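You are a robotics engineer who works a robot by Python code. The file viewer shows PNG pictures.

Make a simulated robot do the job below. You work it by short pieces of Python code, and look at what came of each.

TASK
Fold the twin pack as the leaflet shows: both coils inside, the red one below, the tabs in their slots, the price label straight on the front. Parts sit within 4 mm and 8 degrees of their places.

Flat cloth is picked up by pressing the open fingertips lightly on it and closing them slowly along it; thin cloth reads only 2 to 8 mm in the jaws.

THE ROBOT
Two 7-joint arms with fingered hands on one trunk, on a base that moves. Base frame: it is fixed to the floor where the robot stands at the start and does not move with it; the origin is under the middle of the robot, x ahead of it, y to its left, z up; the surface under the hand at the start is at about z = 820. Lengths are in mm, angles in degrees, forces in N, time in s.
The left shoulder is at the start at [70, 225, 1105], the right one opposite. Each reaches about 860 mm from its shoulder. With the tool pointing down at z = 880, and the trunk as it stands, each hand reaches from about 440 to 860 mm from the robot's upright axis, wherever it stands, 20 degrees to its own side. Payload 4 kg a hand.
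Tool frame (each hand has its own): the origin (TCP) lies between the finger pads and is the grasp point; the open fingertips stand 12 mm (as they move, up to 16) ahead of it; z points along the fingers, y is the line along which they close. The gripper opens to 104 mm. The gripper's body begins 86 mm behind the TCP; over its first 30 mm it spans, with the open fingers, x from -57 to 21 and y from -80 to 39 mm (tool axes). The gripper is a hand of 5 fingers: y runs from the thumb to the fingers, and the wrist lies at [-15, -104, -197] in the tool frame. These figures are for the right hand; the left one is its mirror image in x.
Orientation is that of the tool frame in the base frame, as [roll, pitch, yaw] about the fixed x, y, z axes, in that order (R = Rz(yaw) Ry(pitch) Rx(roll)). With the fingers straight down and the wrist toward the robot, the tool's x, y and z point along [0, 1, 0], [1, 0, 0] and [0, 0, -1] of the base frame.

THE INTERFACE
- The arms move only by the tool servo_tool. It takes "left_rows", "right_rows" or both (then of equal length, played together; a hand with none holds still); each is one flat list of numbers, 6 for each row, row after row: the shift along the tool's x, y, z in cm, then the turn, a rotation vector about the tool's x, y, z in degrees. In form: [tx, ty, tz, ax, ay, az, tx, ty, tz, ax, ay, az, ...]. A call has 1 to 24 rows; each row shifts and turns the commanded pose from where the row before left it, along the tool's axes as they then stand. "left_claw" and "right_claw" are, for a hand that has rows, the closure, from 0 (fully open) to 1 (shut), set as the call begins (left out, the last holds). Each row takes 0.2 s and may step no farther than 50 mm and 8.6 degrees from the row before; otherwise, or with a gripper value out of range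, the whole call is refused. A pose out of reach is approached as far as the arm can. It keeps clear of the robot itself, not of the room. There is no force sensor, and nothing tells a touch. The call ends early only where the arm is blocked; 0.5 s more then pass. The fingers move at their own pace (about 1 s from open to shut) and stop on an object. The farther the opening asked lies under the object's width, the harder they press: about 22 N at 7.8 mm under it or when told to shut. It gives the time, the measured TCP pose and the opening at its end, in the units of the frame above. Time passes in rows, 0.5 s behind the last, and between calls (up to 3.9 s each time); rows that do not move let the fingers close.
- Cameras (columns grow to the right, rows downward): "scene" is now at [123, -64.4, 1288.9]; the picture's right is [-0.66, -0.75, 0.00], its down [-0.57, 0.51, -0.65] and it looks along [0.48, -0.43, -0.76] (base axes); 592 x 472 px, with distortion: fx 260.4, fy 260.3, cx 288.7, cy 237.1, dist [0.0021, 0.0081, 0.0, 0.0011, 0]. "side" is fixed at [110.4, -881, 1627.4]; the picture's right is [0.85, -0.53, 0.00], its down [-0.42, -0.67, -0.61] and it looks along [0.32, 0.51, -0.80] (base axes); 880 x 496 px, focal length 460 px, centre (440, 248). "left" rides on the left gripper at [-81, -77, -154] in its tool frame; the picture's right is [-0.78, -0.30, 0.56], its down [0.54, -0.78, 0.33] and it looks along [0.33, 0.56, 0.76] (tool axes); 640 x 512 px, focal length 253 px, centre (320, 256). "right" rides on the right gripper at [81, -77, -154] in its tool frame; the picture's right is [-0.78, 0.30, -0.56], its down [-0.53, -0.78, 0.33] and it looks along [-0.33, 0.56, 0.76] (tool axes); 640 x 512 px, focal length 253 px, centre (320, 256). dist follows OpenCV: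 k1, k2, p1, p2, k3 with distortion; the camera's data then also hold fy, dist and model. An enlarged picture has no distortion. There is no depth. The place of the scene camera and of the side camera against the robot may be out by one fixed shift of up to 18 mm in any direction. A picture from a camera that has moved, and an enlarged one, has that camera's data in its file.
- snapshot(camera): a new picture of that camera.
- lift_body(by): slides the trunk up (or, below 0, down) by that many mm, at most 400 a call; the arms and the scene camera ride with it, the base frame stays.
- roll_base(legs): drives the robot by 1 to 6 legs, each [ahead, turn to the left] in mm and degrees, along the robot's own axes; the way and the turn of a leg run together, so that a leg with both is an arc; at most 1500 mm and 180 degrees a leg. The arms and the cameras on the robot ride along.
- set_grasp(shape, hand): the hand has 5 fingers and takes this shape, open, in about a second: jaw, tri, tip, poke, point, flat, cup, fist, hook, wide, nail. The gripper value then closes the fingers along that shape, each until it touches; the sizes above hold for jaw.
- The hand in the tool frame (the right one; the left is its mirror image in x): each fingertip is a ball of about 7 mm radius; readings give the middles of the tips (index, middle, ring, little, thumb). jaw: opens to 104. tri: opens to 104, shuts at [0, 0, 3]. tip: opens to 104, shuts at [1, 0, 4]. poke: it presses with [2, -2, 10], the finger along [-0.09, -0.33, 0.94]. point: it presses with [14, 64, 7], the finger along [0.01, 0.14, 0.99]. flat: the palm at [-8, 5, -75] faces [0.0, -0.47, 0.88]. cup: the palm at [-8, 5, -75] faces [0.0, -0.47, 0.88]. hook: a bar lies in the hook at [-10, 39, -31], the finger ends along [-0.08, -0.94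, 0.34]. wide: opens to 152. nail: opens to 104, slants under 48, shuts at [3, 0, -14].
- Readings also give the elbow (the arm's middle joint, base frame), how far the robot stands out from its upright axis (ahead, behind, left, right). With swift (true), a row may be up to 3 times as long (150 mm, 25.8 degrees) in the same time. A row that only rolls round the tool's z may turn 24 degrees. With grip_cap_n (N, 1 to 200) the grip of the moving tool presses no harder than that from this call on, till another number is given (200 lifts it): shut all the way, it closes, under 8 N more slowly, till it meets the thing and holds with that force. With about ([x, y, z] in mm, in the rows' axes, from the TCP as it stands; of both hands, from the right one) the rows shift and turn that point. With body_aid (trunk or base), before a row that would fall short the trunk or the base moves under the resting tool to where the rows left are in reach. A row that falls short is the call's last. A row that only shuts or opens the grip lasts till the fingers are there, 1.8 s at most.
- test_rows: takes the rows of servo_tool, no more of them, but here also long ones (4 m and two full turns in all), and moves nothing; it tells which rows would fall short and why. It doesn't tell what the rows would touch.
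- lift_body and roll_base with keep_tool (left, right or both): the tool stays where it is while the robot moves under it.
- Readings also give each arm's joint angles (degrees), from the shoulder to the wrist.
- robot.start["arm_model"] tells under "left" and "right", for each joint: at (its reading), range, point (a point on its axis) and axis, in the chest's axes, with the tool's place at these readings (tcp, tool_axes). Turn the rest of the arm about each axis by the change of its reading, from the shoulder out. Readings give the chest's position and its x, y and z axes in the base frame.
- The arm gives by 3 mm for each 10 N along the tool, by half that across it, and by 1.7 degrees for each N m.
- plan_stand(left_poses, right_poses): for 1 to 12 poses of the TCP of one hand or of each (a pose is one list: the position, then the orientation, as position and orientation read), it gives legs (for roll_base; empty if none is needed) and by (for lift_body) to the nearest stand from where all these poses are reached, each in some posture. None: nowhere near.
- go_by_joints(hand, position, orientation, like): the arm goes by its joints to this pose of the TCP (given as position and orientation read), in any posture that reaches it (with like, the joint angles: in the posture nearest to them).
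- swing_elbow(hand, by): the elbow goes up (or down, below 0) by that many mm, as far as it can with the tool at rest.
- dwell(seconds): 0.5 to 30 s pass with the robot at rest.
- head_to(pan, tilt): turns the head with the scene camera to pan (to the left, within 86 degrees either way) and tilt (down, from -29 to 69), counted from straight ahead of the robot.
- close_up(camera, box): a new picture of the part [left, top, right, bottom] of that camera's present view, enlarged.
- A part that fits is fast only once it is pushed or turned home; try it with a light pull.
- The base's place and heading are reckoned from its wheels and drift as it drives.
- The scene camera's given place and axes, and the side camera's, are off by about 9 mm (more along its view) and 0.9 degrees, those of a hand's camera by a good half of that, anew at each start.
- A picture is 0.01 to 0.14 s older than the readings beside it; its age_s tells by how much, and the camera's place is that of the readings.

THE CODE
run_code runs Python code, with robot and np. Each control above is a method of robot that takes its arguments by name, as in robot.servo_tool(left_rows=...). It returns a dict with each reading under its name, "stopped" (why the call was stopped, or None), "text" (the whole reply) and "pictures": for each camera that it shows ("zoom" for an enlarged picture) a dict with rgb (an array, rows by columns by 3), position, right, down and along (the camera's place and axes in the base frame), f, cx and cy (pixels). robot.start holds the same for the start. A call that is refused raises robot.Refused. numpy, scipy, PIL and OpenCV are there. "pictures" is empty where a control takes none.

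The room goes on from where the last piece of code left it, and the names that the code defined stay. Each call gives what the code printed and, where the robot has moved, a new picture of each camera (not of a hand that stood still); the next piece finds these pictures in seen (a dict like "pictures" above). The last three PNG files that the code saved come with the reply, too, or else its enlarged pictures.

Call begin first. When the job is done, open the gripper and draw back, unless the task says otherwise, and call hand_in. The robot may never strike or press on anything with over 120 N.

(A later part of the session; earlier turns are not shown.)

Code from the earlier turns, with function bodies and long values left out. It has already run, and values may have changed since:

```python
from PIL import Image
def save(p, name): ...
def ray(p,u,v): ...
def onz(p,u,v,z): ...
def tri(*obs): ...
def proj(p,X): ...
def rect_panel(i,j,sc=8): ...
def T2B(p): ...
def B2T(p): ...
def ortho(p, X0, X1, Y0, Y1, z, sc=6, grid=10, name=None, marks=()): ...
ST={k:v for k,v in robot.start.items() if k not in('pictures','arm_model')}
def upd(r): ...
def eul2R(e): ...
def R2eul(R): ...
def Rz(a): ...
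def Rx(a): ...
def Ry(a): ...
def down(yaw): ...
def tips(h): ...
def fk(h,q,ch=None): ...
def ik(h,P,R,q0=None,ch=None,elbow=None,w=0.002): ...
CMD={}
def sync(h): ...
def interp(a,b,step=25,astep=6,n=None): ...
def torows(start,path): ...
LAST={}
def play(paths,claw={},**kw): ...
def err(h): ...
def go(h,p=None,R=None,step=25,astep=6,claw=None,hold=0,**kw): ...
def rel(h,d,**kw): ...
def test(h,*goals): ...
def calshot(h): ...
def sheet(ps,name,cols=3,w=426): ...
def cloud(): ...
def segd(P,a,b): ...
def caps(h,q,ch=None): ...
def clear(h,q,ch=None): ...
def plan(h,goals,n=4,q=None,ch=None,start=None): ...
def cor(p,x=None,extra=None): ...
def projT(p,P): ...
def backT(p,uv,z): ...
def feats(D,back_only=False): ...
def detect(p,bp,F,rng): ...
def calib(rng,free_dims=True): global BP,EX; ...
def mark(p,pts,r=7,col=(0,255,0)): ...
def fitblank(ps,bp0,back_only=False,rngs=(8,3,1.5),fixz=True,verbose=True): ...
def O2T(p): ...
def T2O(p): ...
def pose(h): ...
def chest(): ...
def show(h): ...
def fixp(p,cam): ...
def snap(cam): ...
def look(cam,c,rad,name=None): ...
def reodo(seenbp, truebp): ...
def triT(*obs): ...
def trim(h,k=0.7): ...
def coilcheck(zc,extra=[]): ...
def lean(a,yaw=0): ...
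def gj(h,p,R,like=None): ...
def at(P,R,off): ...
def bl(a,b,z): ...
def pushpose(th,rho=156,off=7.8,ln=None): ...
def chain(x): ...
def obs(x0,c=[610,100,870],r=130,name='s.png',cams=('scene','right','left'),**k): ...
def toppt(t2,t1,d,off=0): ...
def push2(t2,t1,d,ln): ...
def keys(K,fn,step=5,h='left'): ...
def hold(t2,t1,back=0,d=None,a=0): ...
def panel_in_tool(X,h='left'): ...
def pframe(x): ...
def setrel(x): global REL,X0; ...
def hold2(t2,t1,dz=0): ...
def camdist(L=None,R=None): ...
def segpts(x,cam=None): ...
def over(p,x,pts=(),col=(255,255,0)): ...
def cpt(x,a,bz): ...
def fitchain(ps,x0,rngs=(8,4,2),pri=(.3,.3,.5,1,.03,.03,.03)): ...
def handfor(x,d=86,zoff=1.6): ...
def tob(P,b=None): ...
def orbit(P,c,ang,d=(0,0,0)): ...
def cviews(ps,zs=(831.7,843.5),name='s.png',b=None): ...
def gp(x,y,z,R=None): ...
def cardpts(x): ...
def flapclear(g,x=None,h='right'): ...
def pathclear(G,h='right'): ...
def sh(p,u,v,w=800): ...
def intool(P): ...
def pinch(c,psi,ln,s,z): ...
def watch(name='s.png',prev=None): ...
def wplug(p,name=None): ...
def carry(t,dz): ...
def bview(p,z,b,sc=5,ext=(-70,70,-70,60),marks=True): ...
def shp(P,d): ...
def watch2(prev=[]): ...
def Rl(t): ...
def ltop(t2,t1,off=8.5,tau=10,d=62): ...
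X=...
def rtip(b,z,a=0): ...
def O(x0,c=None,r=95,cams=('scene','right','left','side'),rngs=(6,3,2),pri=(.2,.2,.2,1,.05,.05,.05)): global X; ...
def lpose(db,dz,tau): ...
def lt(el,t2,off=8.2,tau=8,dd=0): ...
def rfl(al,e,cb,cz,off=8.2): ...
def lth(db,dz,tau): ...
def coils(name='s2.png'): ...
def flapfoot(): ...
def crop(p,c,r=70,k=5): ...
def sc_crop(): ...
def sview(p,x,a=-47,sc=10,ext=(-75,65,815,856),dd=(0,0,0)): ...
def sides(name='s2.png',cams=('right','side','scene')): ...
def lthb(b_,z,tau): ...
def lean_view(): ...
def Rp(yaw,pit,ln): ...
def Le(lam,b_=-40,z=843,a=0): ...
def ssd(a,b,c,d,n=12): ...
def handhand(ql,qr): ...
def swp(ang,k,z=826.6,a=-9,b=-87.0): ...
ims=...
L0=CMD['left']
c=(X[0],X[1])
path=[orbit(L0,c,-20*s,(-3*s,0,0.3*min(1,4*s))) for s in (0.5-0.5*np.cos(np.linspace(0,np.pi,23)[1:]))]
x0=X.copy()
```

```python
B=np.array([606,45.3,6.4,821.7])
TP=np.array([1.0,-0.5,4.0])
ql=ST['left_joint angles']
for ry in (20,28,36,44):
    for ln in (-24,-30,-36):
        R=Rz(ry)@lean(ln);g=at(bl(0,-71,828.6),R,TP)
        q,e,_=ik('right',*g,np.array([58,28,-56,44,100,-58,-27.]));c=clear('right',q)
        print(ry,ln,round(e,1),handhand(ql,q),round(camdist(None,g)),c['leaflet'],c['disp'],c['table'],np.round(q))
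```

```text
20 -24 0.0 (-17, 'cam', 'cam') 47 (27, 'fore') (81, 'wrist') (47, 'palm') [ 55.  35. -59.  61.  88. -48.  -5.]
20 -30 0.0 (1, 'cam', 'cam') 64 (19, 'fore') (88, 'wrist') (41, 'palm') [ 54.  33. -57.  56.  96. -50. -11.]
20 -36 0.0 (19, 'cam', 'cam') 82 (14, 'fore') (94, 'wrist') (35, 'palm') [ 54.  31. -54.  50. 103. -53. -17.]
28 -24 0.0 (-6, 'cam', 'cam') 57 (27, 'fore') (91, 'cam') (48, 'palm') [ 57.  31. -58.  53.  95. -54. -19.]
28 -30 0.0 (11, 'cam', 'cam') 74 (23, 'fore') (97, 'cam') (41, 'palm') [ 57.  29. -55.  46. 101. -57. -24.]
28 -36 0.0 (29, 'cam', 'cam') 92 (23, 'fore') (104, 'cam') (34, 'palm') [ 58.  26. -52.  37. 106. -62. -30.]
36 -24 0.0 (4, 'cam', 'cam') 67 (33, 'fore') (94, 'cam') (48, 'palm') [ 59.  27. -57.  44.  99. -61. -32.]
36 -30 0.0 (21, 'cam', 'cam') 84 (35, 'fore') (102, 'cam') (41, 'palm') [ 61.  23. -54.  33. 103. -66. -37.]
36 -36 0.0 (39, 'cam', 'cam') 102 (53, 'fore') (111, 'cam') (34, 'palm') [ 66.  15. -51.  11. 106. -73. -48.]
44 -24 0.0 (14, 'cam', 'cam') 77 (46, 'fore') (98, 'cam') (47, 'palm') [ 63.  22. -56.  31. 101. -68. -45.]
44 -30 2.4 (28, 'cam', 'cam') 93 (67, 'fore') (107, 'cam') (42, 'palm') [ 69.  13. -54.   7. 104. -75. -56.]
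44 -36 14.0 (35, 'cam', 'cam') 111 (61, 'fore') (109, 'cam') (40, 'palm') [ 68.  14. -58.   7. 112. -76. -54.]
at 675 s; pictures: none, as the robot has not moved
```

```python
Rr=Rz(33)@lean(-33)
def rt2(b,z,a=0): return at(bl(a,b,z),Rr,TP)
def plan2(h,goals,n=5,verbose=True):
    o='left' if h=='right' else 'right';a=CMD[h];q=ST[h+'_joint angles'];qo=ST[o+'_joint angles'];tot={}
    for g in goals:
        g=(np.array(g[0],float),g[1]);worst={};emax=0
        for P,R in interp(a,g,n=n):
            q,e,pts=ik(h,P,R,q);emax=max(emax,e);c=clear(h,q);c['hh']=handhand(q,qo) if h=='left' else handhand(qo,q)
            for k,v in c.items(): worst[k]=min(worst.get(k,(9999,'')),v);tot[k]=min(tot.get(k,(9999,'')),v)
        if verbose: print(np.round(q),'e',round(emax,1),'elb',np.round(pts[3]),worst)
        a=g
    return tot
for G in ([((530,-105,900),Rz(0)@lean(-18)),((590,-60,880),Rz(15)@lean(-30)),rt2(-80,865),rt2(-71,829)],
          [((520,-100,880),Rz(-5)@lean(-22)),((580,-60,870),Rz(10)@lean(-34)),rt2(-85,860),rt2(-71,829)],
          [((540,-110,900),Rz(10)@lean(-12)),((600,-85,870),Rz(30)@lean(-22)),rt2(-85,850),rt2(-71,829)]):
    plan2('right',G);print()
```

```text
[ 59.  62. -71. 101.  62. -45.  47.] e 0.0 elb [ 163. -343. 1120.] {'leaflet': (40, 'fore'), 'disp': (104, 'palm'), 'table': (121, 'palm'), 'wall': (195, 'palm'), 'stand': (158, 'palm'), 'hh': (52, 'cam', 'cam')}
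[ 57.  46. -64.  72.  97. -46.   3.] e 0.0 elb [ 223. -286. 1079.] {'leaflet': (-4, 'fore'), 'disp': (101, 'palm'), 'table': (90, 'palm'), 'wall': (121, 'palm'), 'stand': (158, 'wrist'), 'hh': (30, 'cam', 'cam')}
[ 63.  28. -59.  39. 109. -66. -31.] e 0.0 elb [ 289. -203. 1076.] {'leaflet': (-5, 'fore'), 'disp': (113, 'palm'), 'table': (74, 'palm'), 'wall': (75, 'palm'), 'stand': (159, 'wrist'), 'hh': (30, 'cam', 'cam')}
[ 61.  25. -58.  33. 109. -64. -36.] e 0.0 elb [ 292. -184. 1064.] {'leaflet': (19, 'fore'), 'disp': (105, 'cam'), 'table': (38, 'palm'), 'wall': (75, 'palm'), 'stand': (145, 'fore'), 'hh': (26, 'cam', 'cam')}

[ 54.  63. -71. 103.  56. -41.  57.] e 0.0 elb [ 152. -346. 1113.] {'leaflet': (43, 'fore'), 'disp': (88, 'palm'), 'table': (98, 'palm'), 'wall': (209, 'palm'), 'stand': (139, 'palm'), 'hh': (53, 'cam', 'cam')}
[ 54.  49. -64.  76.  97. -40.   9.] e 0.0 elb [ 208. -296. 1074.] {'leaflet': (-7, 'fore'), 'disp': (86, 'palm'), 'table': (75, 'palm'), 'wall': (134, 'palm'), 'stand': (140, 'palm'), 'hh': (34, 'cam', 'cam')}
[ 63.  28. -59.  37. 110. -66. -32.] e 0.0 elb [ 290. -201. 1076.] {'leaflet': (-9, 'fore'), 'disp': (103, 'palm'), 'table': (69, 'palm'), 'wall': (74, 'palm'), 'stand': (143, 'wrist'), 'hh': (33, 'cam', 'cam')}
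[ 61.  25. -59.  33. 110. -64. -36.] e 0.0 elb [ 292. -184. 1064.] {'leaflet': (18, 'fore'), 'disp': (105, 'cam'), 'table': (38, 'palm'), 'wall': (75, 'palm'), 'stand': (145, 'fore'), 'hh': (26, 'cam', 'cam')}

[ 61.  60. -71.  96.  69. -47.  30.] e 0.0 elb [ 178. -335. 1122.] {'leaflet': (30, 'fore'), 'disp': (105, 'palm'), 'table': (125, 'palm'), 'wall': (179, 'palm'), 'stand': (166, 'palm'), 'hh': (51, 'cam', 'cam')}
[ 61.  41. -63.  59. 102. -56. -22.] e 0.0 elb [ 249. -263. 1083.] {'leaflet': (-16, 'fore'), 'disp': (109, 'palm'), 'table': (87, 'palm'), 'wall': (102, 'palm'), 'stand': (156, 'wrist'), 'hh': (44, 'cam', 'cam')}
[ 63.  27. -59.  35. 110. -66. -34.] e 0.0 elb [ 291. -196. 1074.] {'leaflet': (-12, 'fore'), 'disp': (127, 'cam'), 'table': (59, 'palm'), 'wall': (75, 'palm'), 'stand': (156, 'wrist'), 'hh': (39, 'cam', 'cam')}
[ 61.  25. -59.  33. 110. -64. -36.] e 0.0 elb [ 292. -184. 1065.] {'leaflet': (19, 'fore'), 'disp': (105, 'cam'), 'table': (38, 'palm'), 'wall': (75, 'palm'), 'stand': (145, 'fore'), 'hh': (26, 'cam', 'cam')}
at 675 s; pictures: none, as the robot has not moved
```

```python
import time,itertools
t=time.time()
ql=ST['left_joint angles'];out=[]
for x in (540,575,610):
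    best=[]
    for y,z,ry,ln in itertools.product((-90,-60,-30),(880,920,960),(0,16,32),(-8,-18,-28)):
        R=Rz(ry)@lean(ln)
        q0=np.array({540:[62,58,-71,100,62,-50,42],575:[62,46,-68,80,80,-52,15],610:[62,34,-62,55,95,-56,-15]}[x],float)
        q,e,_=ik('right',np.array([x,y,z],float),R,q0);c=clear('right',q);hh=handhand(ql,q)
        best.append((min(c['leaflet'][0],hh[0]),y,z,ry,ln,c['leaflet'][0],hh,round(e)))
    best.sort(key=lambda r:-r[0]);print(x)
    for b in best[:8]: print('  ',b)
print(time.time()-t)
```

```text
540
   (64, -90, 960, 0, -18, 64, (65, 'cam', 'palm'), 0)
   (50, -90, 960, 16, -8, 66, (50, 'cam', 'palm'), 0)
   (47, -60, 960, 0, -28, 58, (47, 'cam', 'palm'), 0)
   (46, -90, 960, 0, -8, 88, (46, 'cam', 'cam'), 0)
   (45, -60, 920, 0, -28, 48, (45, 'cam', 'cam'), 0)
   (44, -90, 920, 0, -18, 52, (44, 'cam', 'cam'), 0)
   (44, -90, 960, 32, -8, 44, (48, 'cam', 'palm'), 0)
   (42, -90, 920, 16, -8, 51, (42, 'cam', 'cam'), 0)
575
   (52, -90, 960, 16, -8, 52, (52, 'cam', 'cam'), 0)
   (49, -90, 960, 0, -18, 49, (60, 'cam', 'cam'), 0)
   (43, -60, 960, 16, -18, 43, (48, 'cam', 'palm'), 0)
   (42, -60, 960, 0, -18, 66, (42, 'cam', 'cam'), 0)
   (42, -60, 960, 0, -28, 42, (56, 'cam', 'palm'), 0)
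   (36, -90, 960, 0, -8, 71, (36, 'cam', 'cam'), 0)
   (36, -60, 960, 32, -8, 49, (36, 'cam', 'palm'), 0)
   (35, -60, 960, 16, -8, 67, (35, 'cam', 'cam'), 0)
610
   (44, -60, 960, 0, -18, 54, (44, 'cam', 'cam'), 0)
   (43, -30, 960, 0, -28, 50, (43, 'cam', 'wrist'), 0)
   (42, -60, 960, 32, -8, 42, (47, 'cam', 'cam'), 0)
   (41, -90, 960, 16, -8, 41, (50, 'cam', 'cam'), 0)
   (40, -30, 960, 16, -18, 50, (40, 'cam', 'cam'), 0)
   (38, -90, 960, 0, -8, 58, (38, 'cam', 'cam'), 0)
   (38, -30, 960, 32, -18, 38, (51, 'cam', 'cam'), 0)
   (37, -90, 960, 0, -18, 37, (60, 'cam', 'cam'), 0)
91.73271679878235
at 675 s; pictures: none, as the robot has not moved
```

```python
G=[((530,-90,960),Rz(4)@lean(-15)),((585,-65,960),Rz(10)@lean(-18)),((615,-35,935),Rz(22)@lean(-24)),(rt2(-72,880)[0],Rz(30)@lean(-30)),rt2(-71,845),rt2(-71,829)]
plan2('right',G,n=4);print(test('right',*[(np.array(g[0],float),g[1]) for g in G]))
```

```text
[ 65.  61. -68. 104.  67. -55.  43.] e 0.0 elb [ 176. -340. 1137.] {'leaflet': (70, 'wrist'), 'disp': (116, 'palm'), 'table': (153, 'palm'), 'wall': (192, 'palm'), 'stand': (188, 'palm'), 'hh': (60, 'cam', 'palm')}
[ 67.  51. -67.  88.  76. -54.  28.] e 0.0 elb [ 223. -306. 1125.] {'leaflet': (46, 'fore'), 'disp': (140, 'palm'), 'table': (181, 'palm'), 'wall': (133, 'palm'), 'stand': (224, 'palm'), 'hh': (52, 'cam', 'cam')}
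[ 66.  40. -63.  69.  92. -55.   2.] e 0.0 elb [ 260. -262. 1102.] {'leaflet': (23, 'fore'), 'disp': (150, 'palm'), 'table': (150, 'palm'), 'wall': (91, 'palm'), 'stand': (225, 'upper'), 'hh': (39, 'cam', 'cam')}
[ 62.  32. -59.  51. 103. -61. -20.] e 0.0 elb [ 276. -224. 1075.] {'leaflet': (16, 'fore'), 'disp': (127, 'wrist'), 'table': (92, 'palm'), 'wall': (80, 'palm'), 'stand': (189, 'wrist'), 'hh': (21, 'cam', 'cam')}
[ 61.  26. -57.  37. 107. -65. -32.] e 0.0 elb [ 289. -192. 1066.] {'leaflet': (18, 'fore'), 'disp': (116, 'wrist'), 'table': (54, 'palm'), 'wall': (76, 'palm'), 'stand': (158, 'fore'), 'hh': (20, 'cam', 'cam')}
[ 61.  24. -56.  33. 107. -65. -35.] e 0.0 elb [ 292. -183. 1062.] {'leaflet': (27, 'fore'), 'disp': (105, 'cam'), 'table': (38, 'palm'), 'wall': (75, 'palm'), 'stand': (145, 'fore'), 'hh': (25, 'cam', 'cam')}
every row is in reach
right fingertips at the last pose, as now bent (base frame): [[565.0, -246.0, 829.0], [570.0, -288.0, 875.0], [571.0, -306.0, 872.0], [572.0, -319.0, 869.0], [559.0, -251.0, 828.0]]
at 675 s; pictures: scene, side
```

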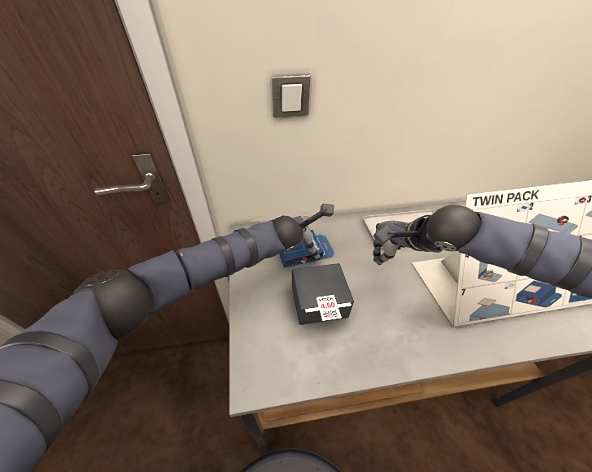

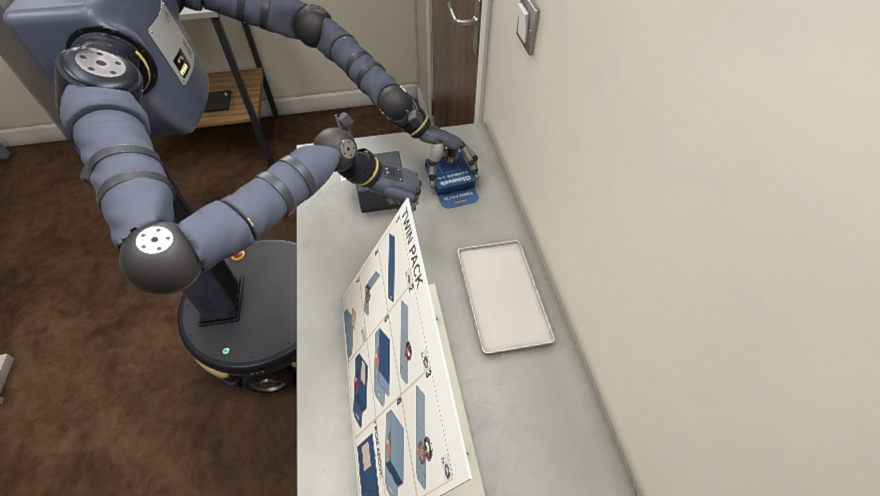

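```python
def rep():
    c=clear('right',ST['right_joint angles']);hh=handhand(ST['left_joint angles'],ST['right_joint angles'])
    print(c['leaflet'],hh,'Lerr',err('left')[0],'Rerr',err('right')[0],np.round(ST['right_joint angles']));return min(c['leaflet'][0],hh[0])
for g in G[:5]:
    go('right',*g,step=12,astep=3)
    if rep()<10: print('stop');break
O(X,cams=('scene','right','left'));print(X)
```

```text
(73, 'wrist') (57, 'cam', 'palm') Lerr [-0.7 -1.  -1. ] Rerr [-0.8  3.1 -0. ] [ 66.  61. -70. 104.  66. -55.  45.]
(47, 'fore') (49, 'cam', 'cam') Lerr [-0.2 -0.8 -1.3] Rerr [ 0.1  2.  -1.2] [ 68.  51. -68.  88.  75. -54.  30.]
(24, 'fore') (35, 'cam', 'cam') Lerr [-0.4 -0.7 -1.1] Rerr [ 1.   0.7 -1. ] [ 66.  41. -65.  69.  92. -54.   3.]
(16, 'fore') (17, 'cam', 'cam') Lerr [-0.7 -1.1 -1. ] Rerr [-1.1  1.  -1.2] [ 62.  33. -61.  52. 104. -59. -20.]
(24, 'fore') (21, 'cam', 'cam') Lerr [-0.3 -0.8 -1.2] Rerr [-0.7  0.7 -1.7] [ 61.  27. -58.  38. 108. -63. -32.]
chain [605.4, 45.3, 6.4, -0.2, 99.2, 80.9, 101.6, 0.2] n [64, 57, 64] rms 0.73 cam [0.2, -0.6, 0.1, -0.5, -0.4, -0.4, 0.3, 1.0, 0.1]
c1 [ 48.7 849.1] c3 [-61.3 849.2] tab [-55.4 820.2] R [  1.8 -68.8 844.3] L [ 51.7 -47.7 847. ] [-54.1 -39.9 845.3]
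[605.4  45.3   6.4  -0.2  99.2  80.9 101.6   0.2]
at 683 s; pictures: scene, right, side, s.png
```

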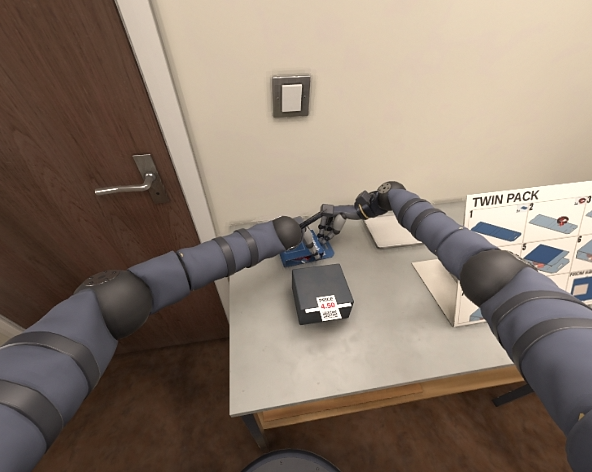

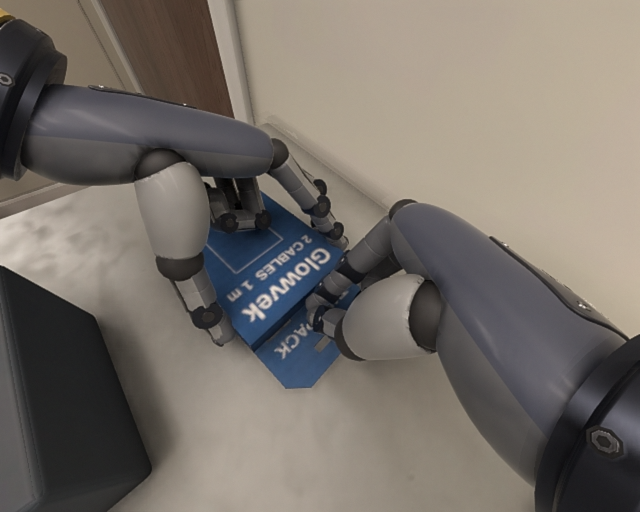

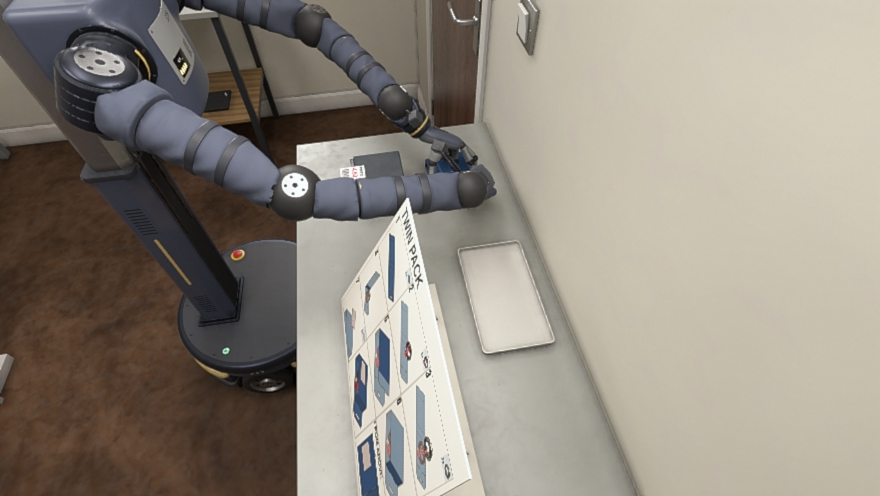

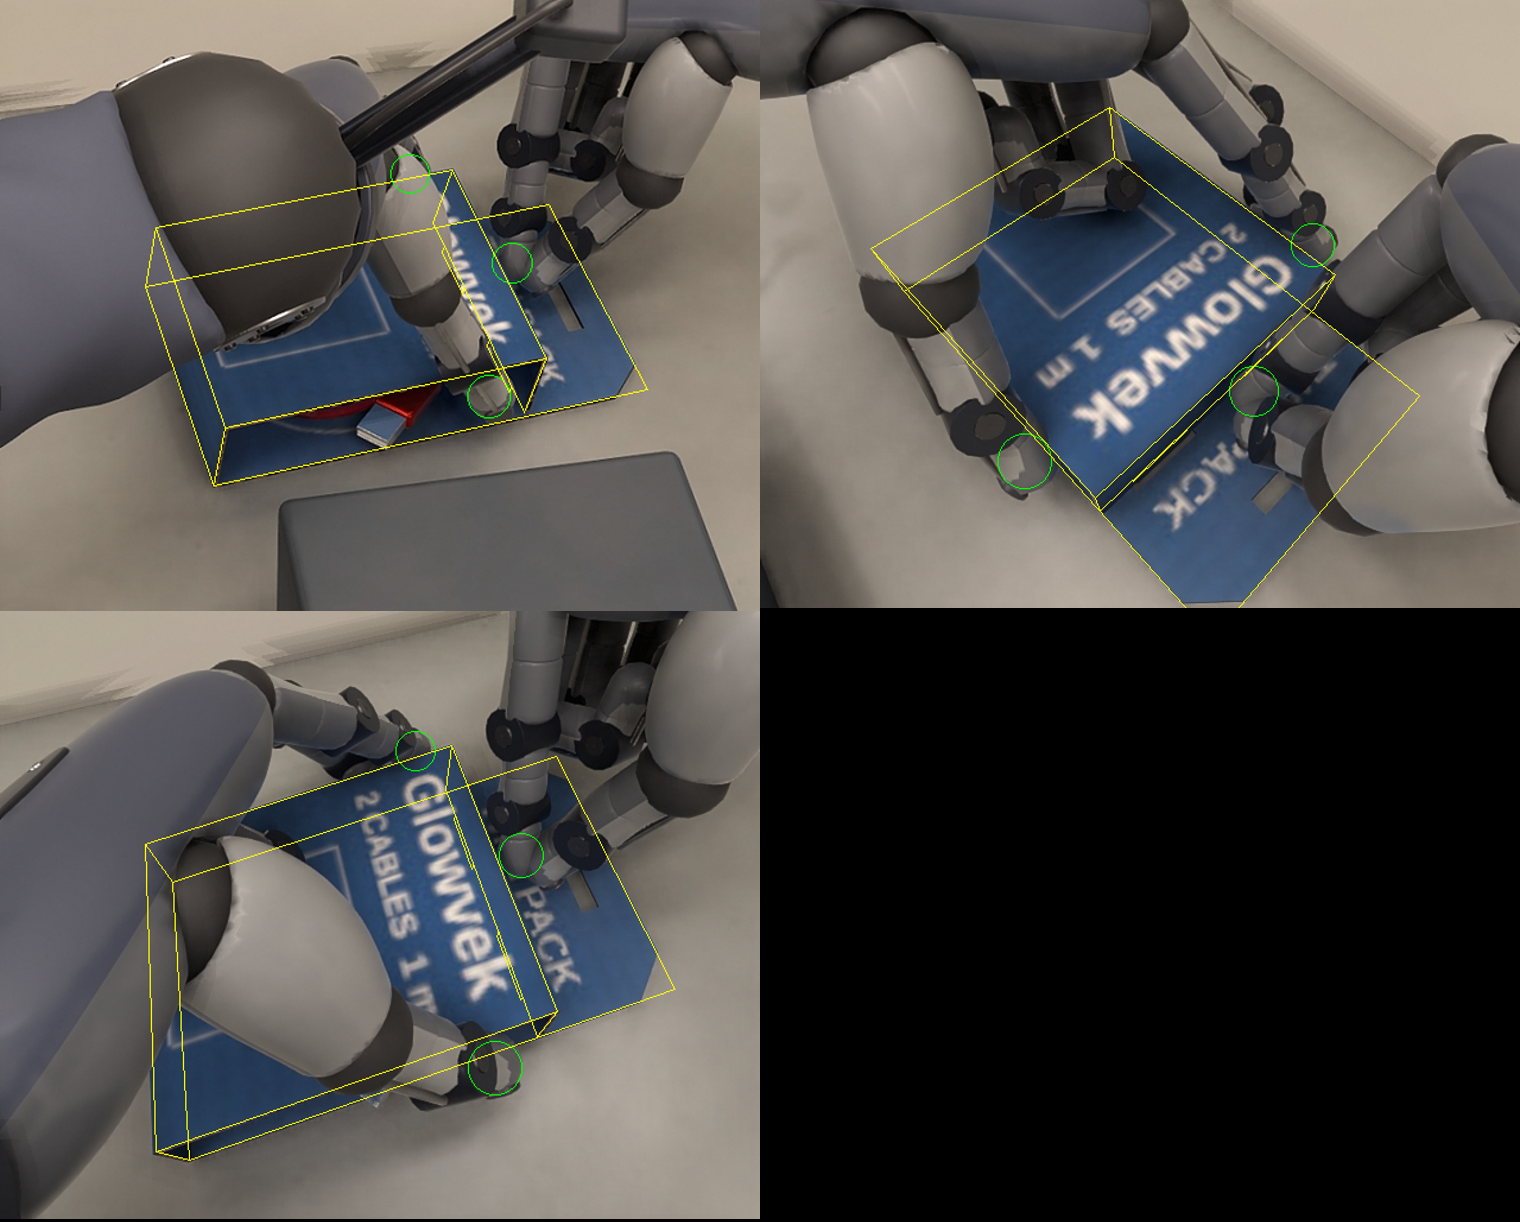

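```python
def tt(h='right',ix=(0,4)):
    p,R=pose(h);return ((tips(h)-p)@R)[list(ix)].round(1).tolist()
go('right',*rt2(-72,845,1),step=2)
for z in (836,832,830,828.5,827,825.5):
    go('right',*rt2(-72,z,1),step=2.5,hold=1)
    print(z,err('right')[0],err('left')[0],np.round([tob(t,X) for t in tips('right')[[0,4]]],1).tolist(),tt())
O(X,cams=('scene','right','left'));print(X)
```

```text
836 [ 0.4  1.8 -1.1] [-0.4 -0.8 -1.1] [[4.0, -68.8, 835.9], [0.1, -76.1, 834.2]] [[2.0, 1.7, 3.4], [-3.0, -5.0, 2.2]]
832 [-1.4  1.2 -0.1] [-0.6 -0.7 -1. ] [[2.1, -69.2, 832.9], [-2.3, -76.1, 831.5]] [[2.0, 1.7, 3.4], [-2.3, -5.3, 2.3]]
830 [0.6 0.5 2.4] [-0.7 -0.5 -0.7] [[4.3, -70.2, 832.4], [-0.4, -77.0, 832.0]] [[1.3, 1.9, 4.2], [-2.3, -5.3, 2.3]]
828.5 [1.2 0.3 3.7] [0.1 0.  0. ] [[4.9, -70.5, 832.2], [-1.4, -78.0, 833.0]] [[1.3, 1.9, 4.2], [-1.6, -7.0, 1.3]]
827 [1.1 0.3 5.1] [-0.3 -0.   0.3] [[4.8, -70.5, 832.1], [-1.5, -78.0, 832.9]] [[1.3, 1.9, 4.2], [-1.6, -7.0, 1.3]]
825.5 [0.5 0.7 6.4] [-1.7 -0.4  0.8] [[4.2, -70.0, 831.9], [-2.0, -77.5, 832.7]] [[1.3, 1.9, 4.2], [-1.6, -7.0, 1.3]]
chain [604.6, 46.2, 6.7, 0.0, 101.0, 77.8, 91.1, 0.4] n [78, 57, 68] rms 0.77 cam [0.2, -0.9, 0.3, -0.7, 0.3, -0.7, 0.4, 0.5, 0.2]
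c1 [ 47.7 849.4] c3 [-62.3 851.7] tab [-62.4 822.1] R [  4.6 -71.  831.9] L [ 51.3 -47.6 848.7] [-53.6 -39.9 846.7]
[604.6  46.2   6.7   0.  101.   77.8  91.1   0.4]
at 687 s; pictures: scene, right, side, s.png
```

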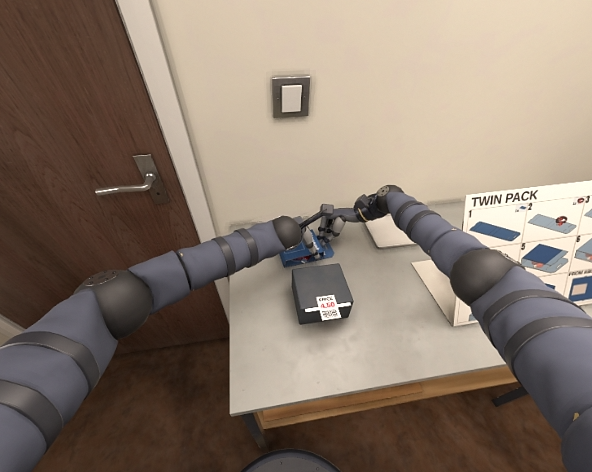

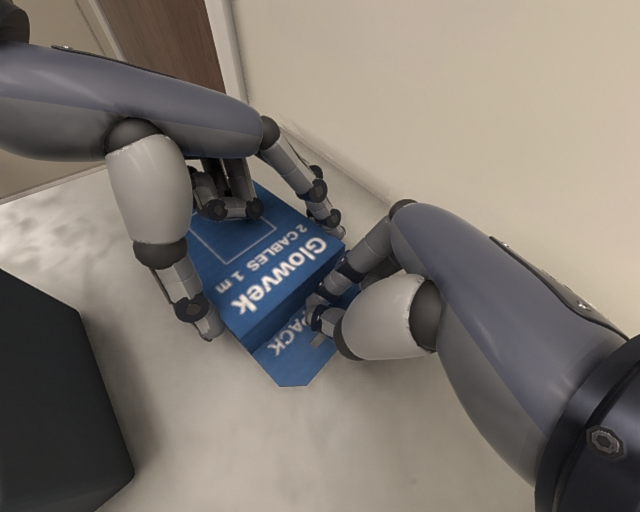

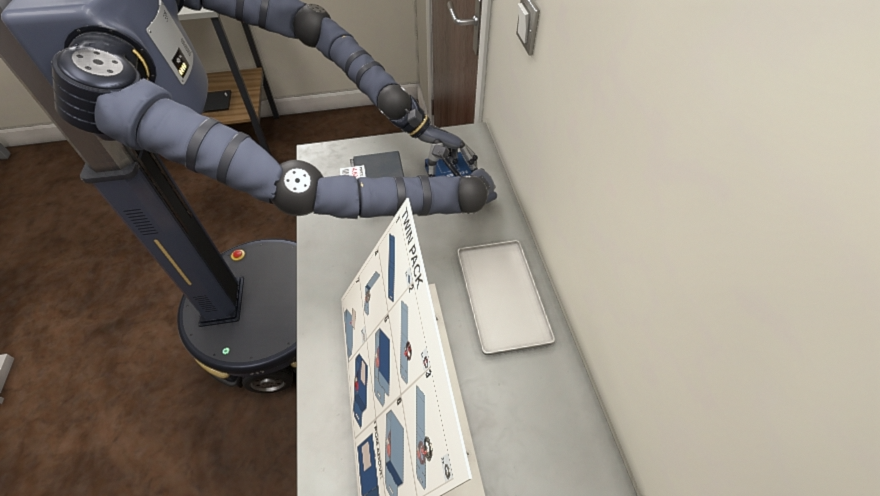

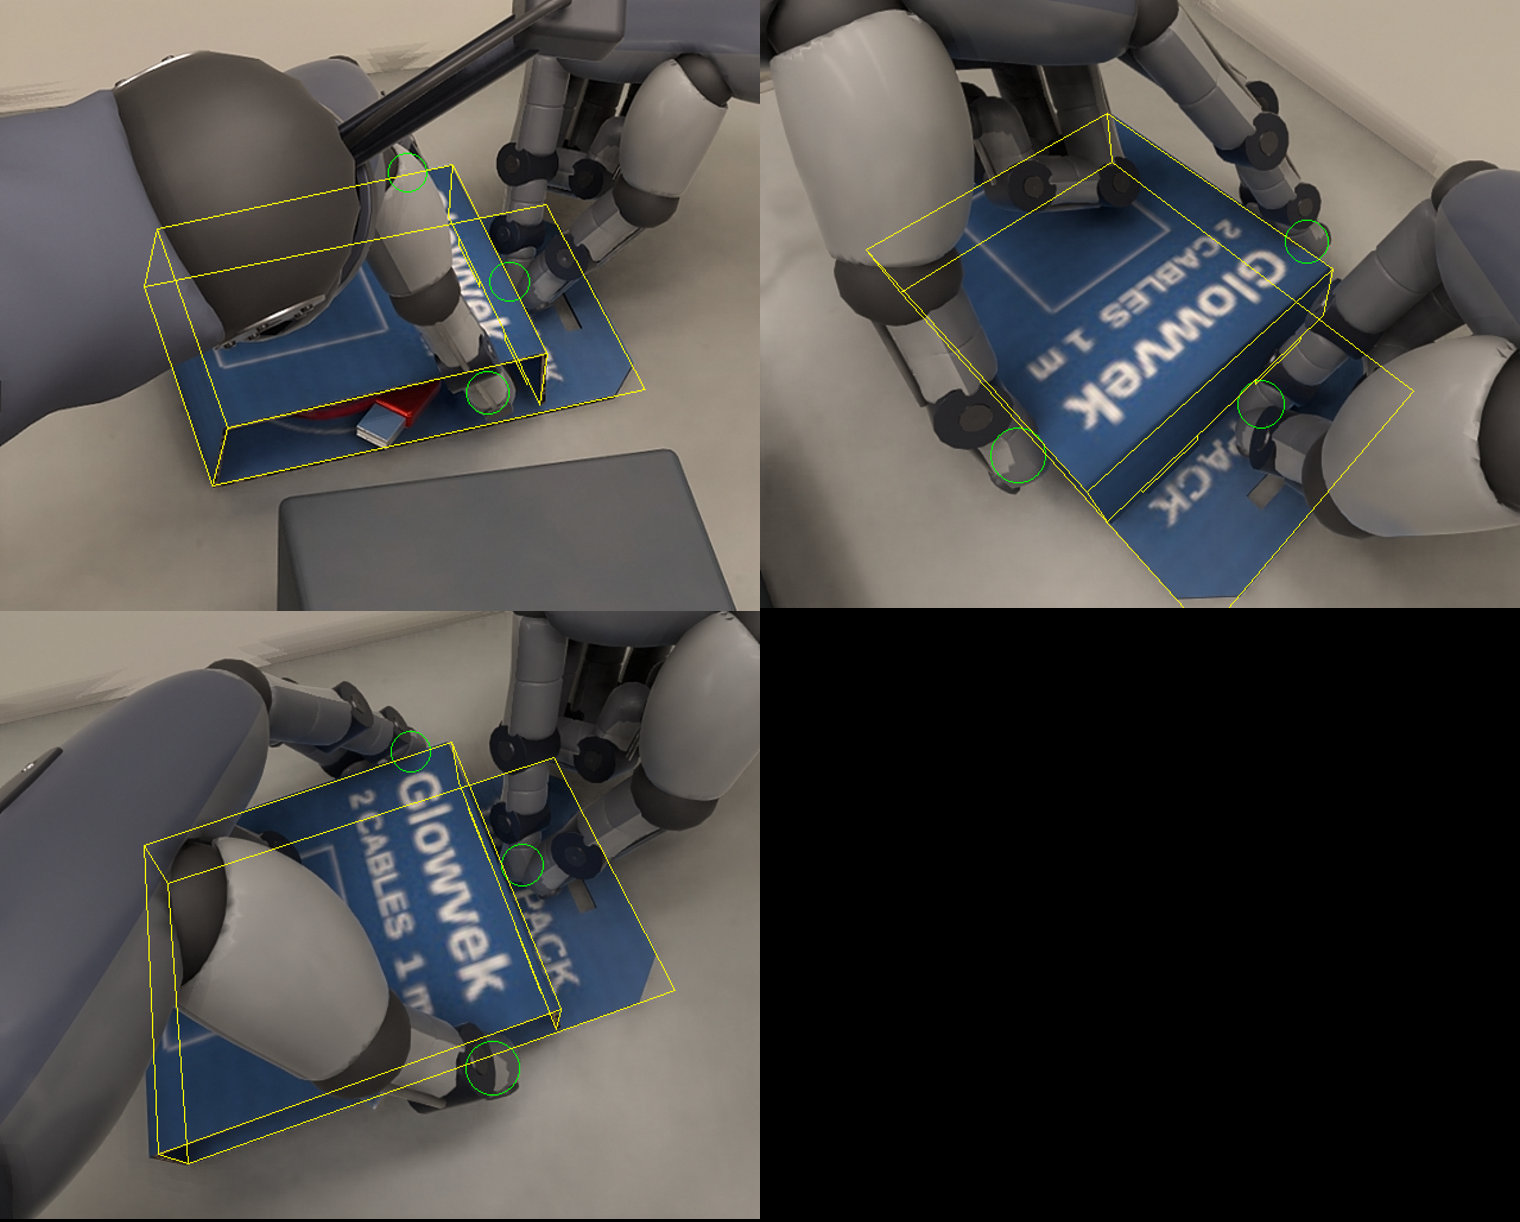

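```python
def side1(name='s2.png',extra=True):
    d=[p['dd'] for p in LAST['ps'] if p['cam']=='scene'][0]
    ims=[sview(look('scene',bl(-47,-5,835),62),X,dd=d)]
    if extra:
        a=Image.fromarray(look('right',bl(-22,-60,825),38)['rgb'].astype(np.uint8)).resize((700,560))
        b=Image.fromarray(look('scene',bl(-40,-55,832),30)['rgb'].astype(np.uint8)).resize((700,560))
        im=Image.new('RGB',(1400,410+560));im.paste(ims[0],(0,0));im.paste(a,(0,410));im.paste(b,(700,410));im.save(name)
    else: ims[0].save(name)
side1()
```

```text
at 687 s; pictures: s2.png
```

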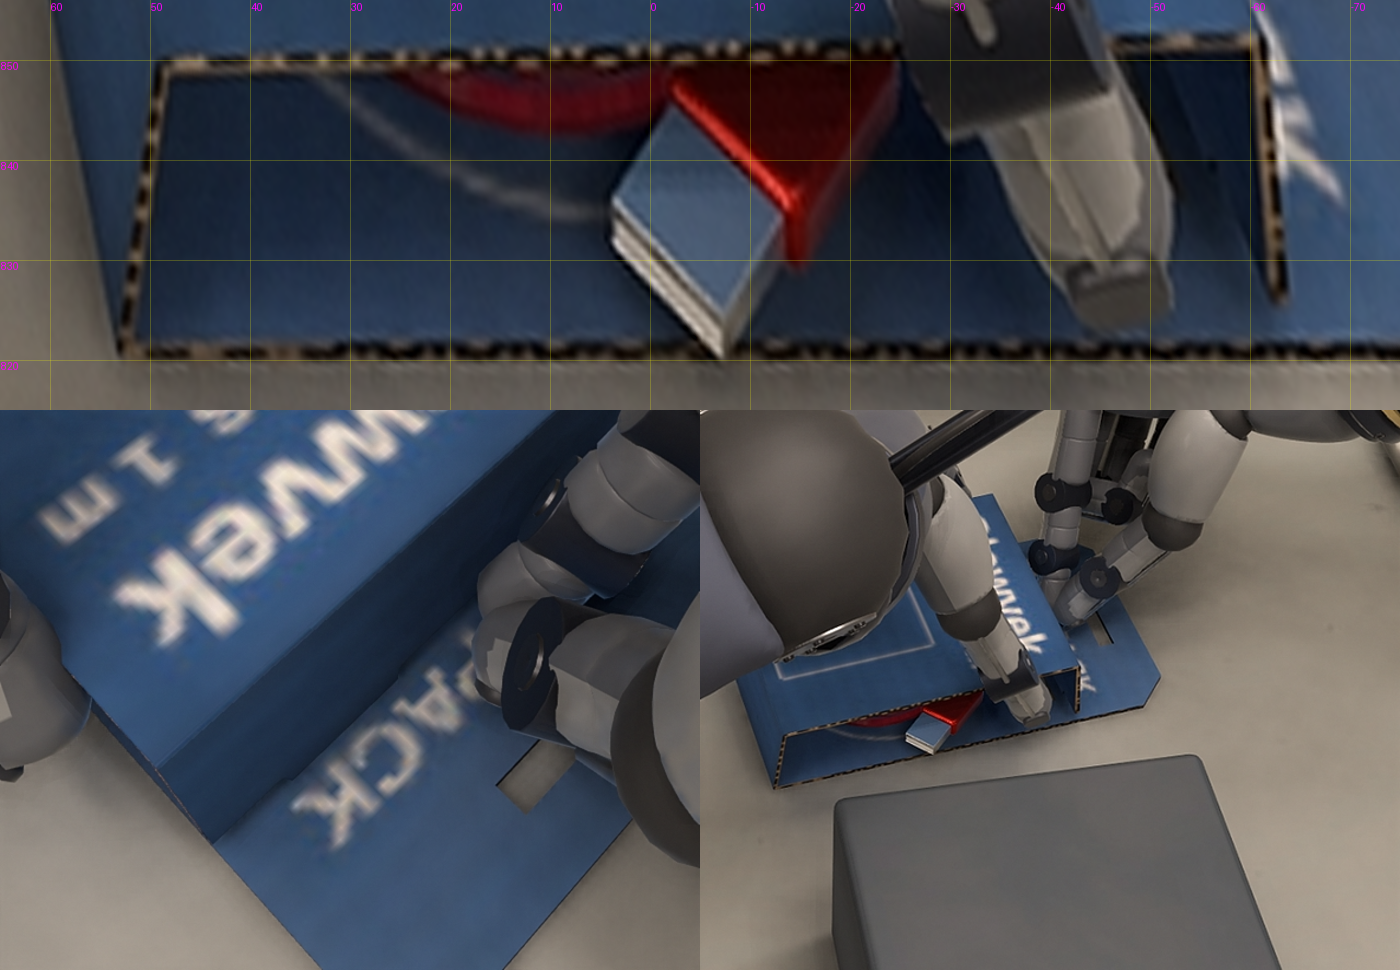

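```python
ub=Rz(B[2])@np.array([0,1.,0]);ua=Rz(B[2])@np.array([1.,0,0]);uz=np.array([0,0,1.])
rel('left',2*uz,step=1)
rel('left',4.3*ub,step=1)
print(err('left')[0],err('right')[0])
x0=X.copy();x0[4]=90;x0[5]=88;x0[6]=80
O(x0,cams=('scene','right','left'));print(X);side1()
```

```text
[-2.3 -0.   1. ] [0.3 1.2 6.4]
chain [603.8, 46.1, 7.1, -0.2, 90.4, 87.4, 78.2, 0.0] n [61, 66, 75] rms 0.72 cam [0.3, -0.9, 0.2, -0.5, 0.7, -0.4, 0.2, 0.2, -0.4]
c1 [ 53.1 849.4] c3 [-56.8 854.1] tab [-64.1 825.4] R [  4.7 -70.6 831.9] L [ 51.5 -43.1 851.3] [-53.6 -35.  848.9]
[603.8  46.1   7.1  -0.2  90.4  87.4  78.2   0. ]
at 689 s; pictures: scene, left, side, s.png, s2.png
```

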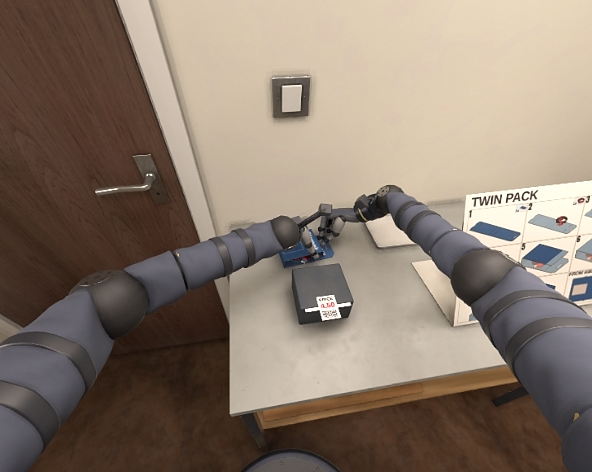

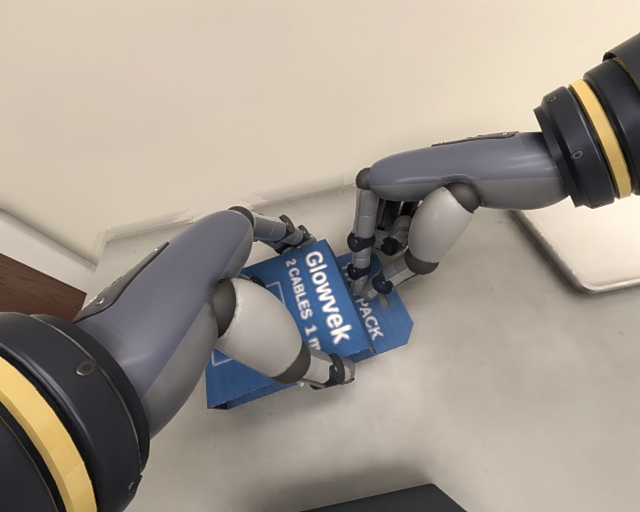

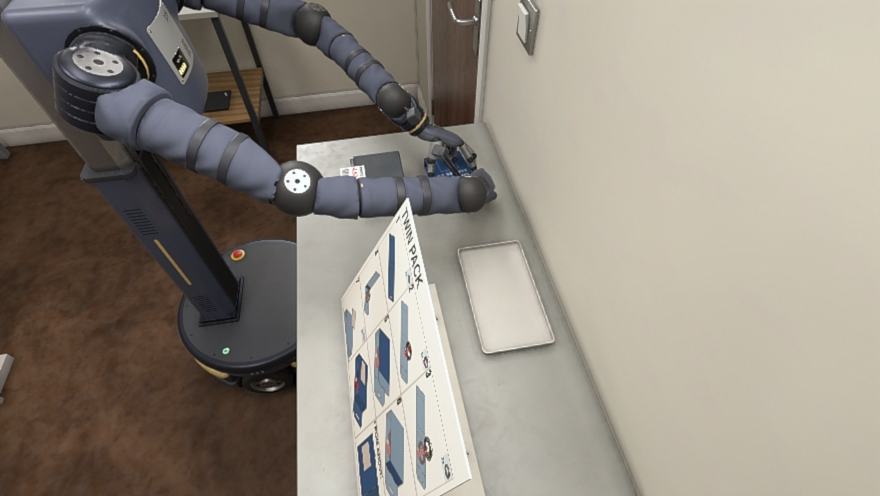

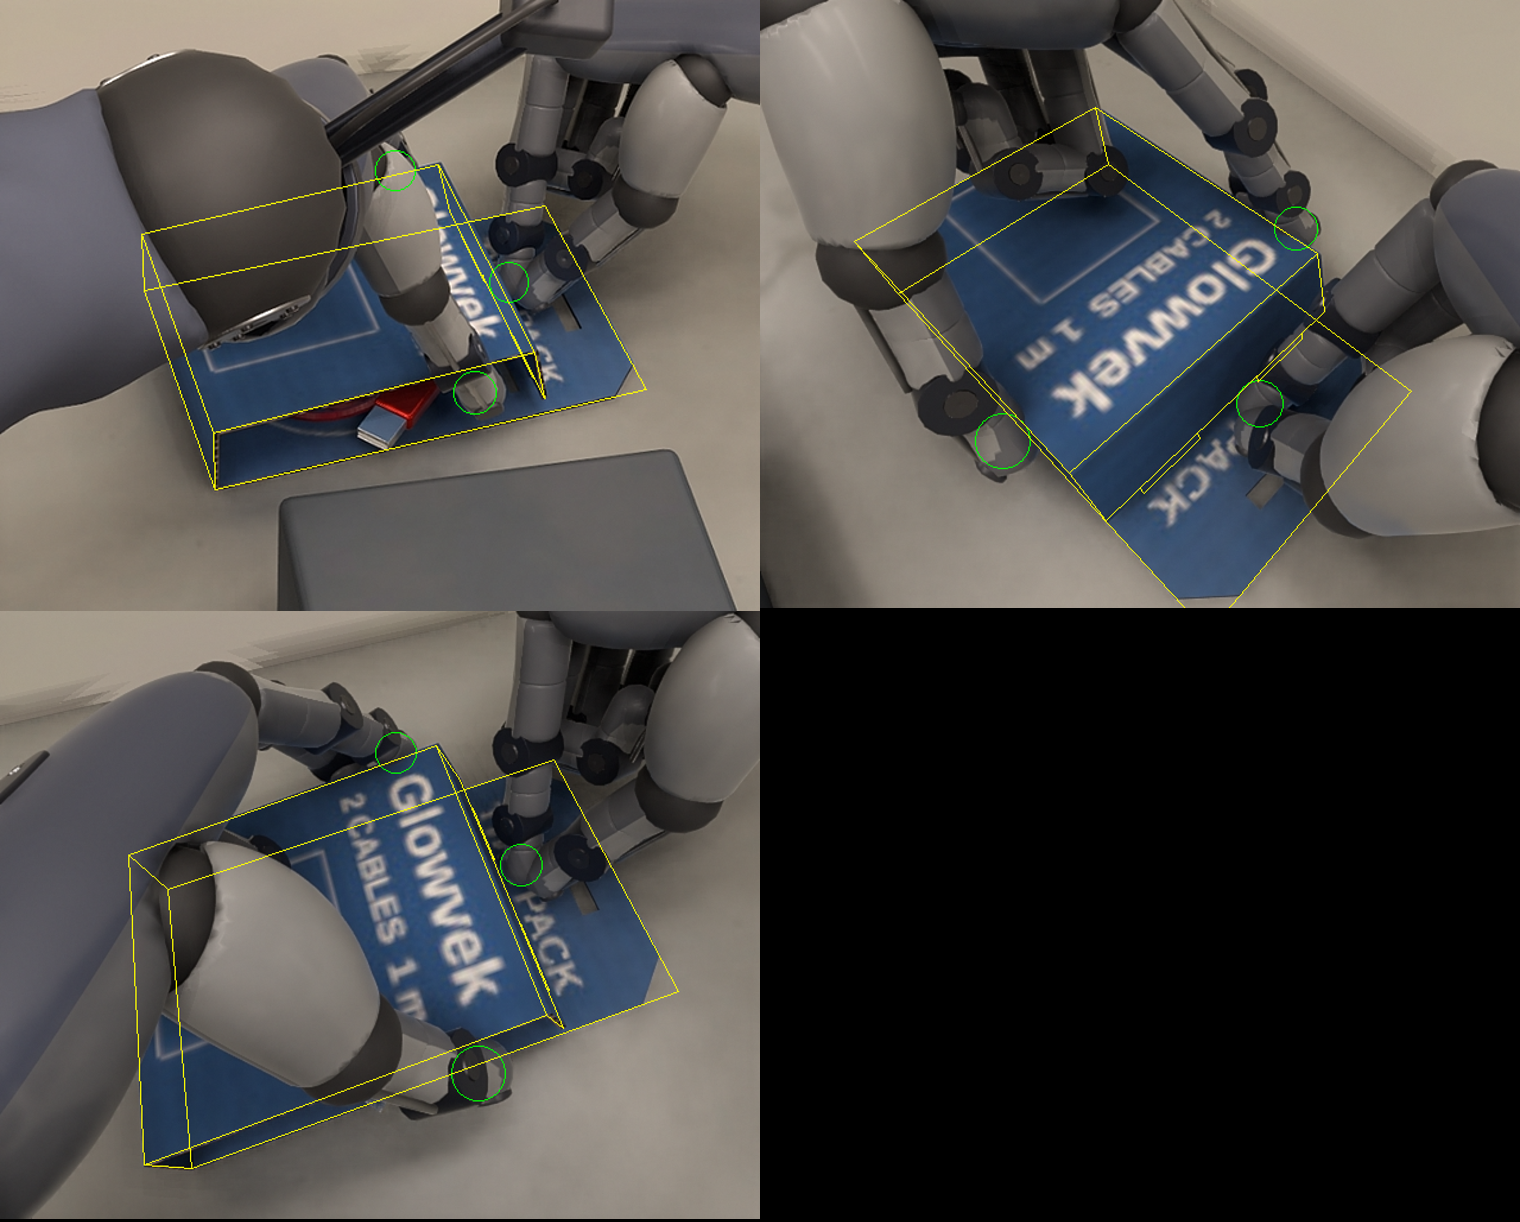

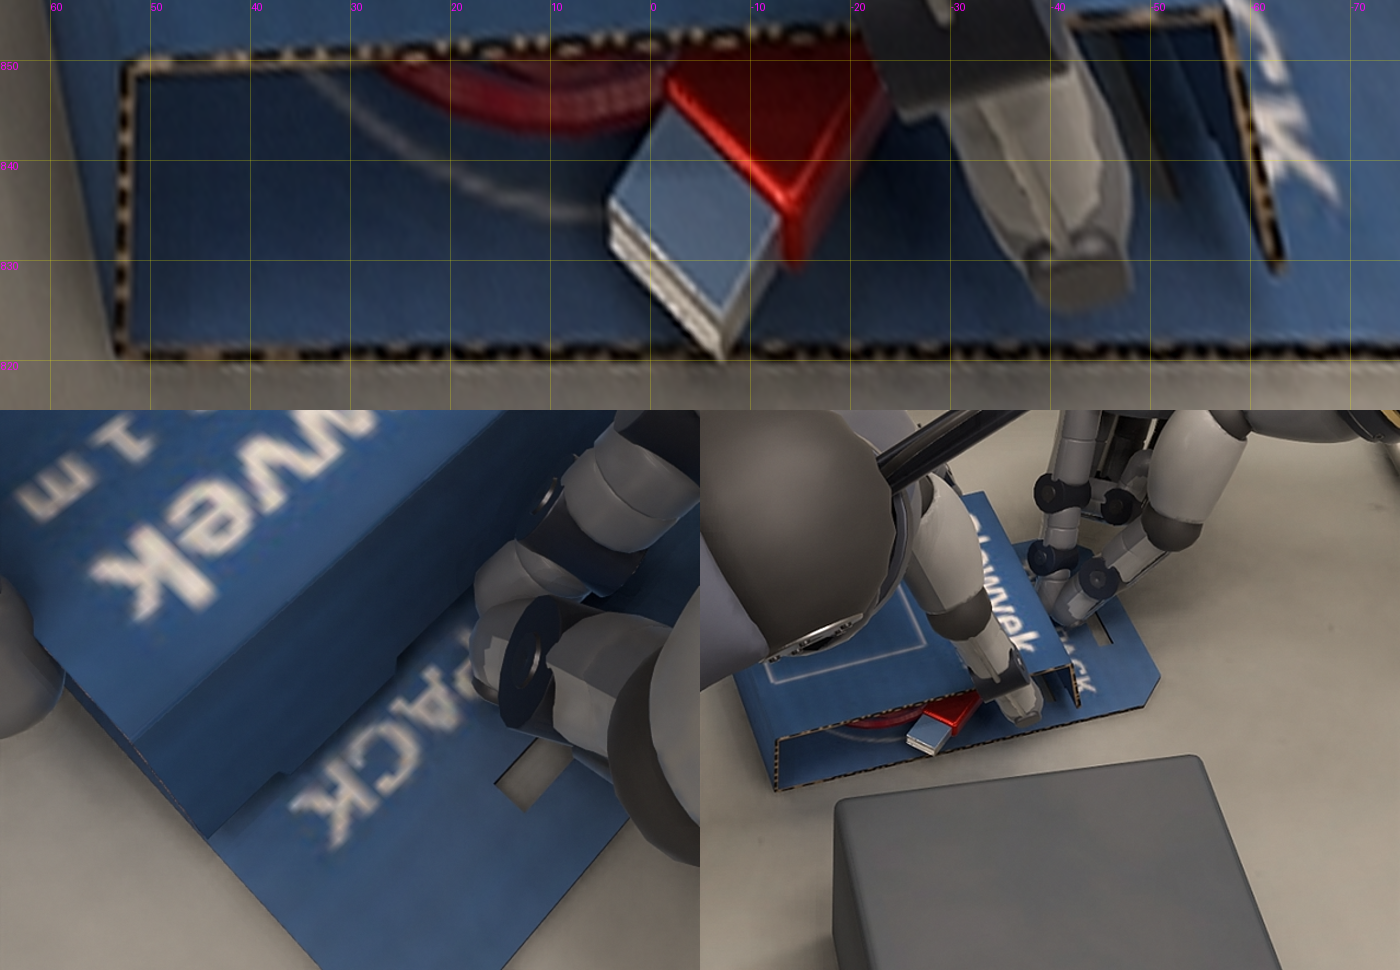

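```python
go('right',*rt2(-72,834,1),step=1.5,hold=1)
print(err('left')[0],err('right')[0],np.round([tob(t,X) for t in tips('right')[[0,4]]],1).tolist())
go('right',*rt2(-69,834,1),step=1,hold=1)
print(err('left')[0],err('right')[0],np.round([tob(t,X) for t in tips('right')[[0,4]]],1).tolist())
x0=X.copy();x0[6]=85
O(x0,cams=('scene','right','left'));print(X);side1()
```

```text
[-0.7 -0.4  0.1] [-0.9  2.4 -1.2] [[3.7, -69.3, 832.8], [-2.0, -75.7, 831.8]]
[-0.7 -0.2 -0.2] [-1.2  2.2 -0.3] [[5.3, -64.9, 833.4], [-1.1, -72.8, 833.3]]
chain [603.6, 47.0, 6.2, -0.2, 94.7, 83.7, 90.7, 0.4] n [78, 61, 66] rms 0.74 cam [0.4, -0.0, 0.1, -0.1, 0.3, 0.2, -0.3, -0.3, -0.3]
c1 [ 50.9 849.3] c3 [-59.  852.8] tab [-59.6 823.2] R [  6.3 -65.8 833.4] L [ 53.1 -42.7 849.1] [-52.5 -36.3 847.4]
[603.6  47.    6.2  -0.2  94.7  83.7  90.7   0.4]
at 693 s; pictures: scene, right, side, s.png, s2.png
```

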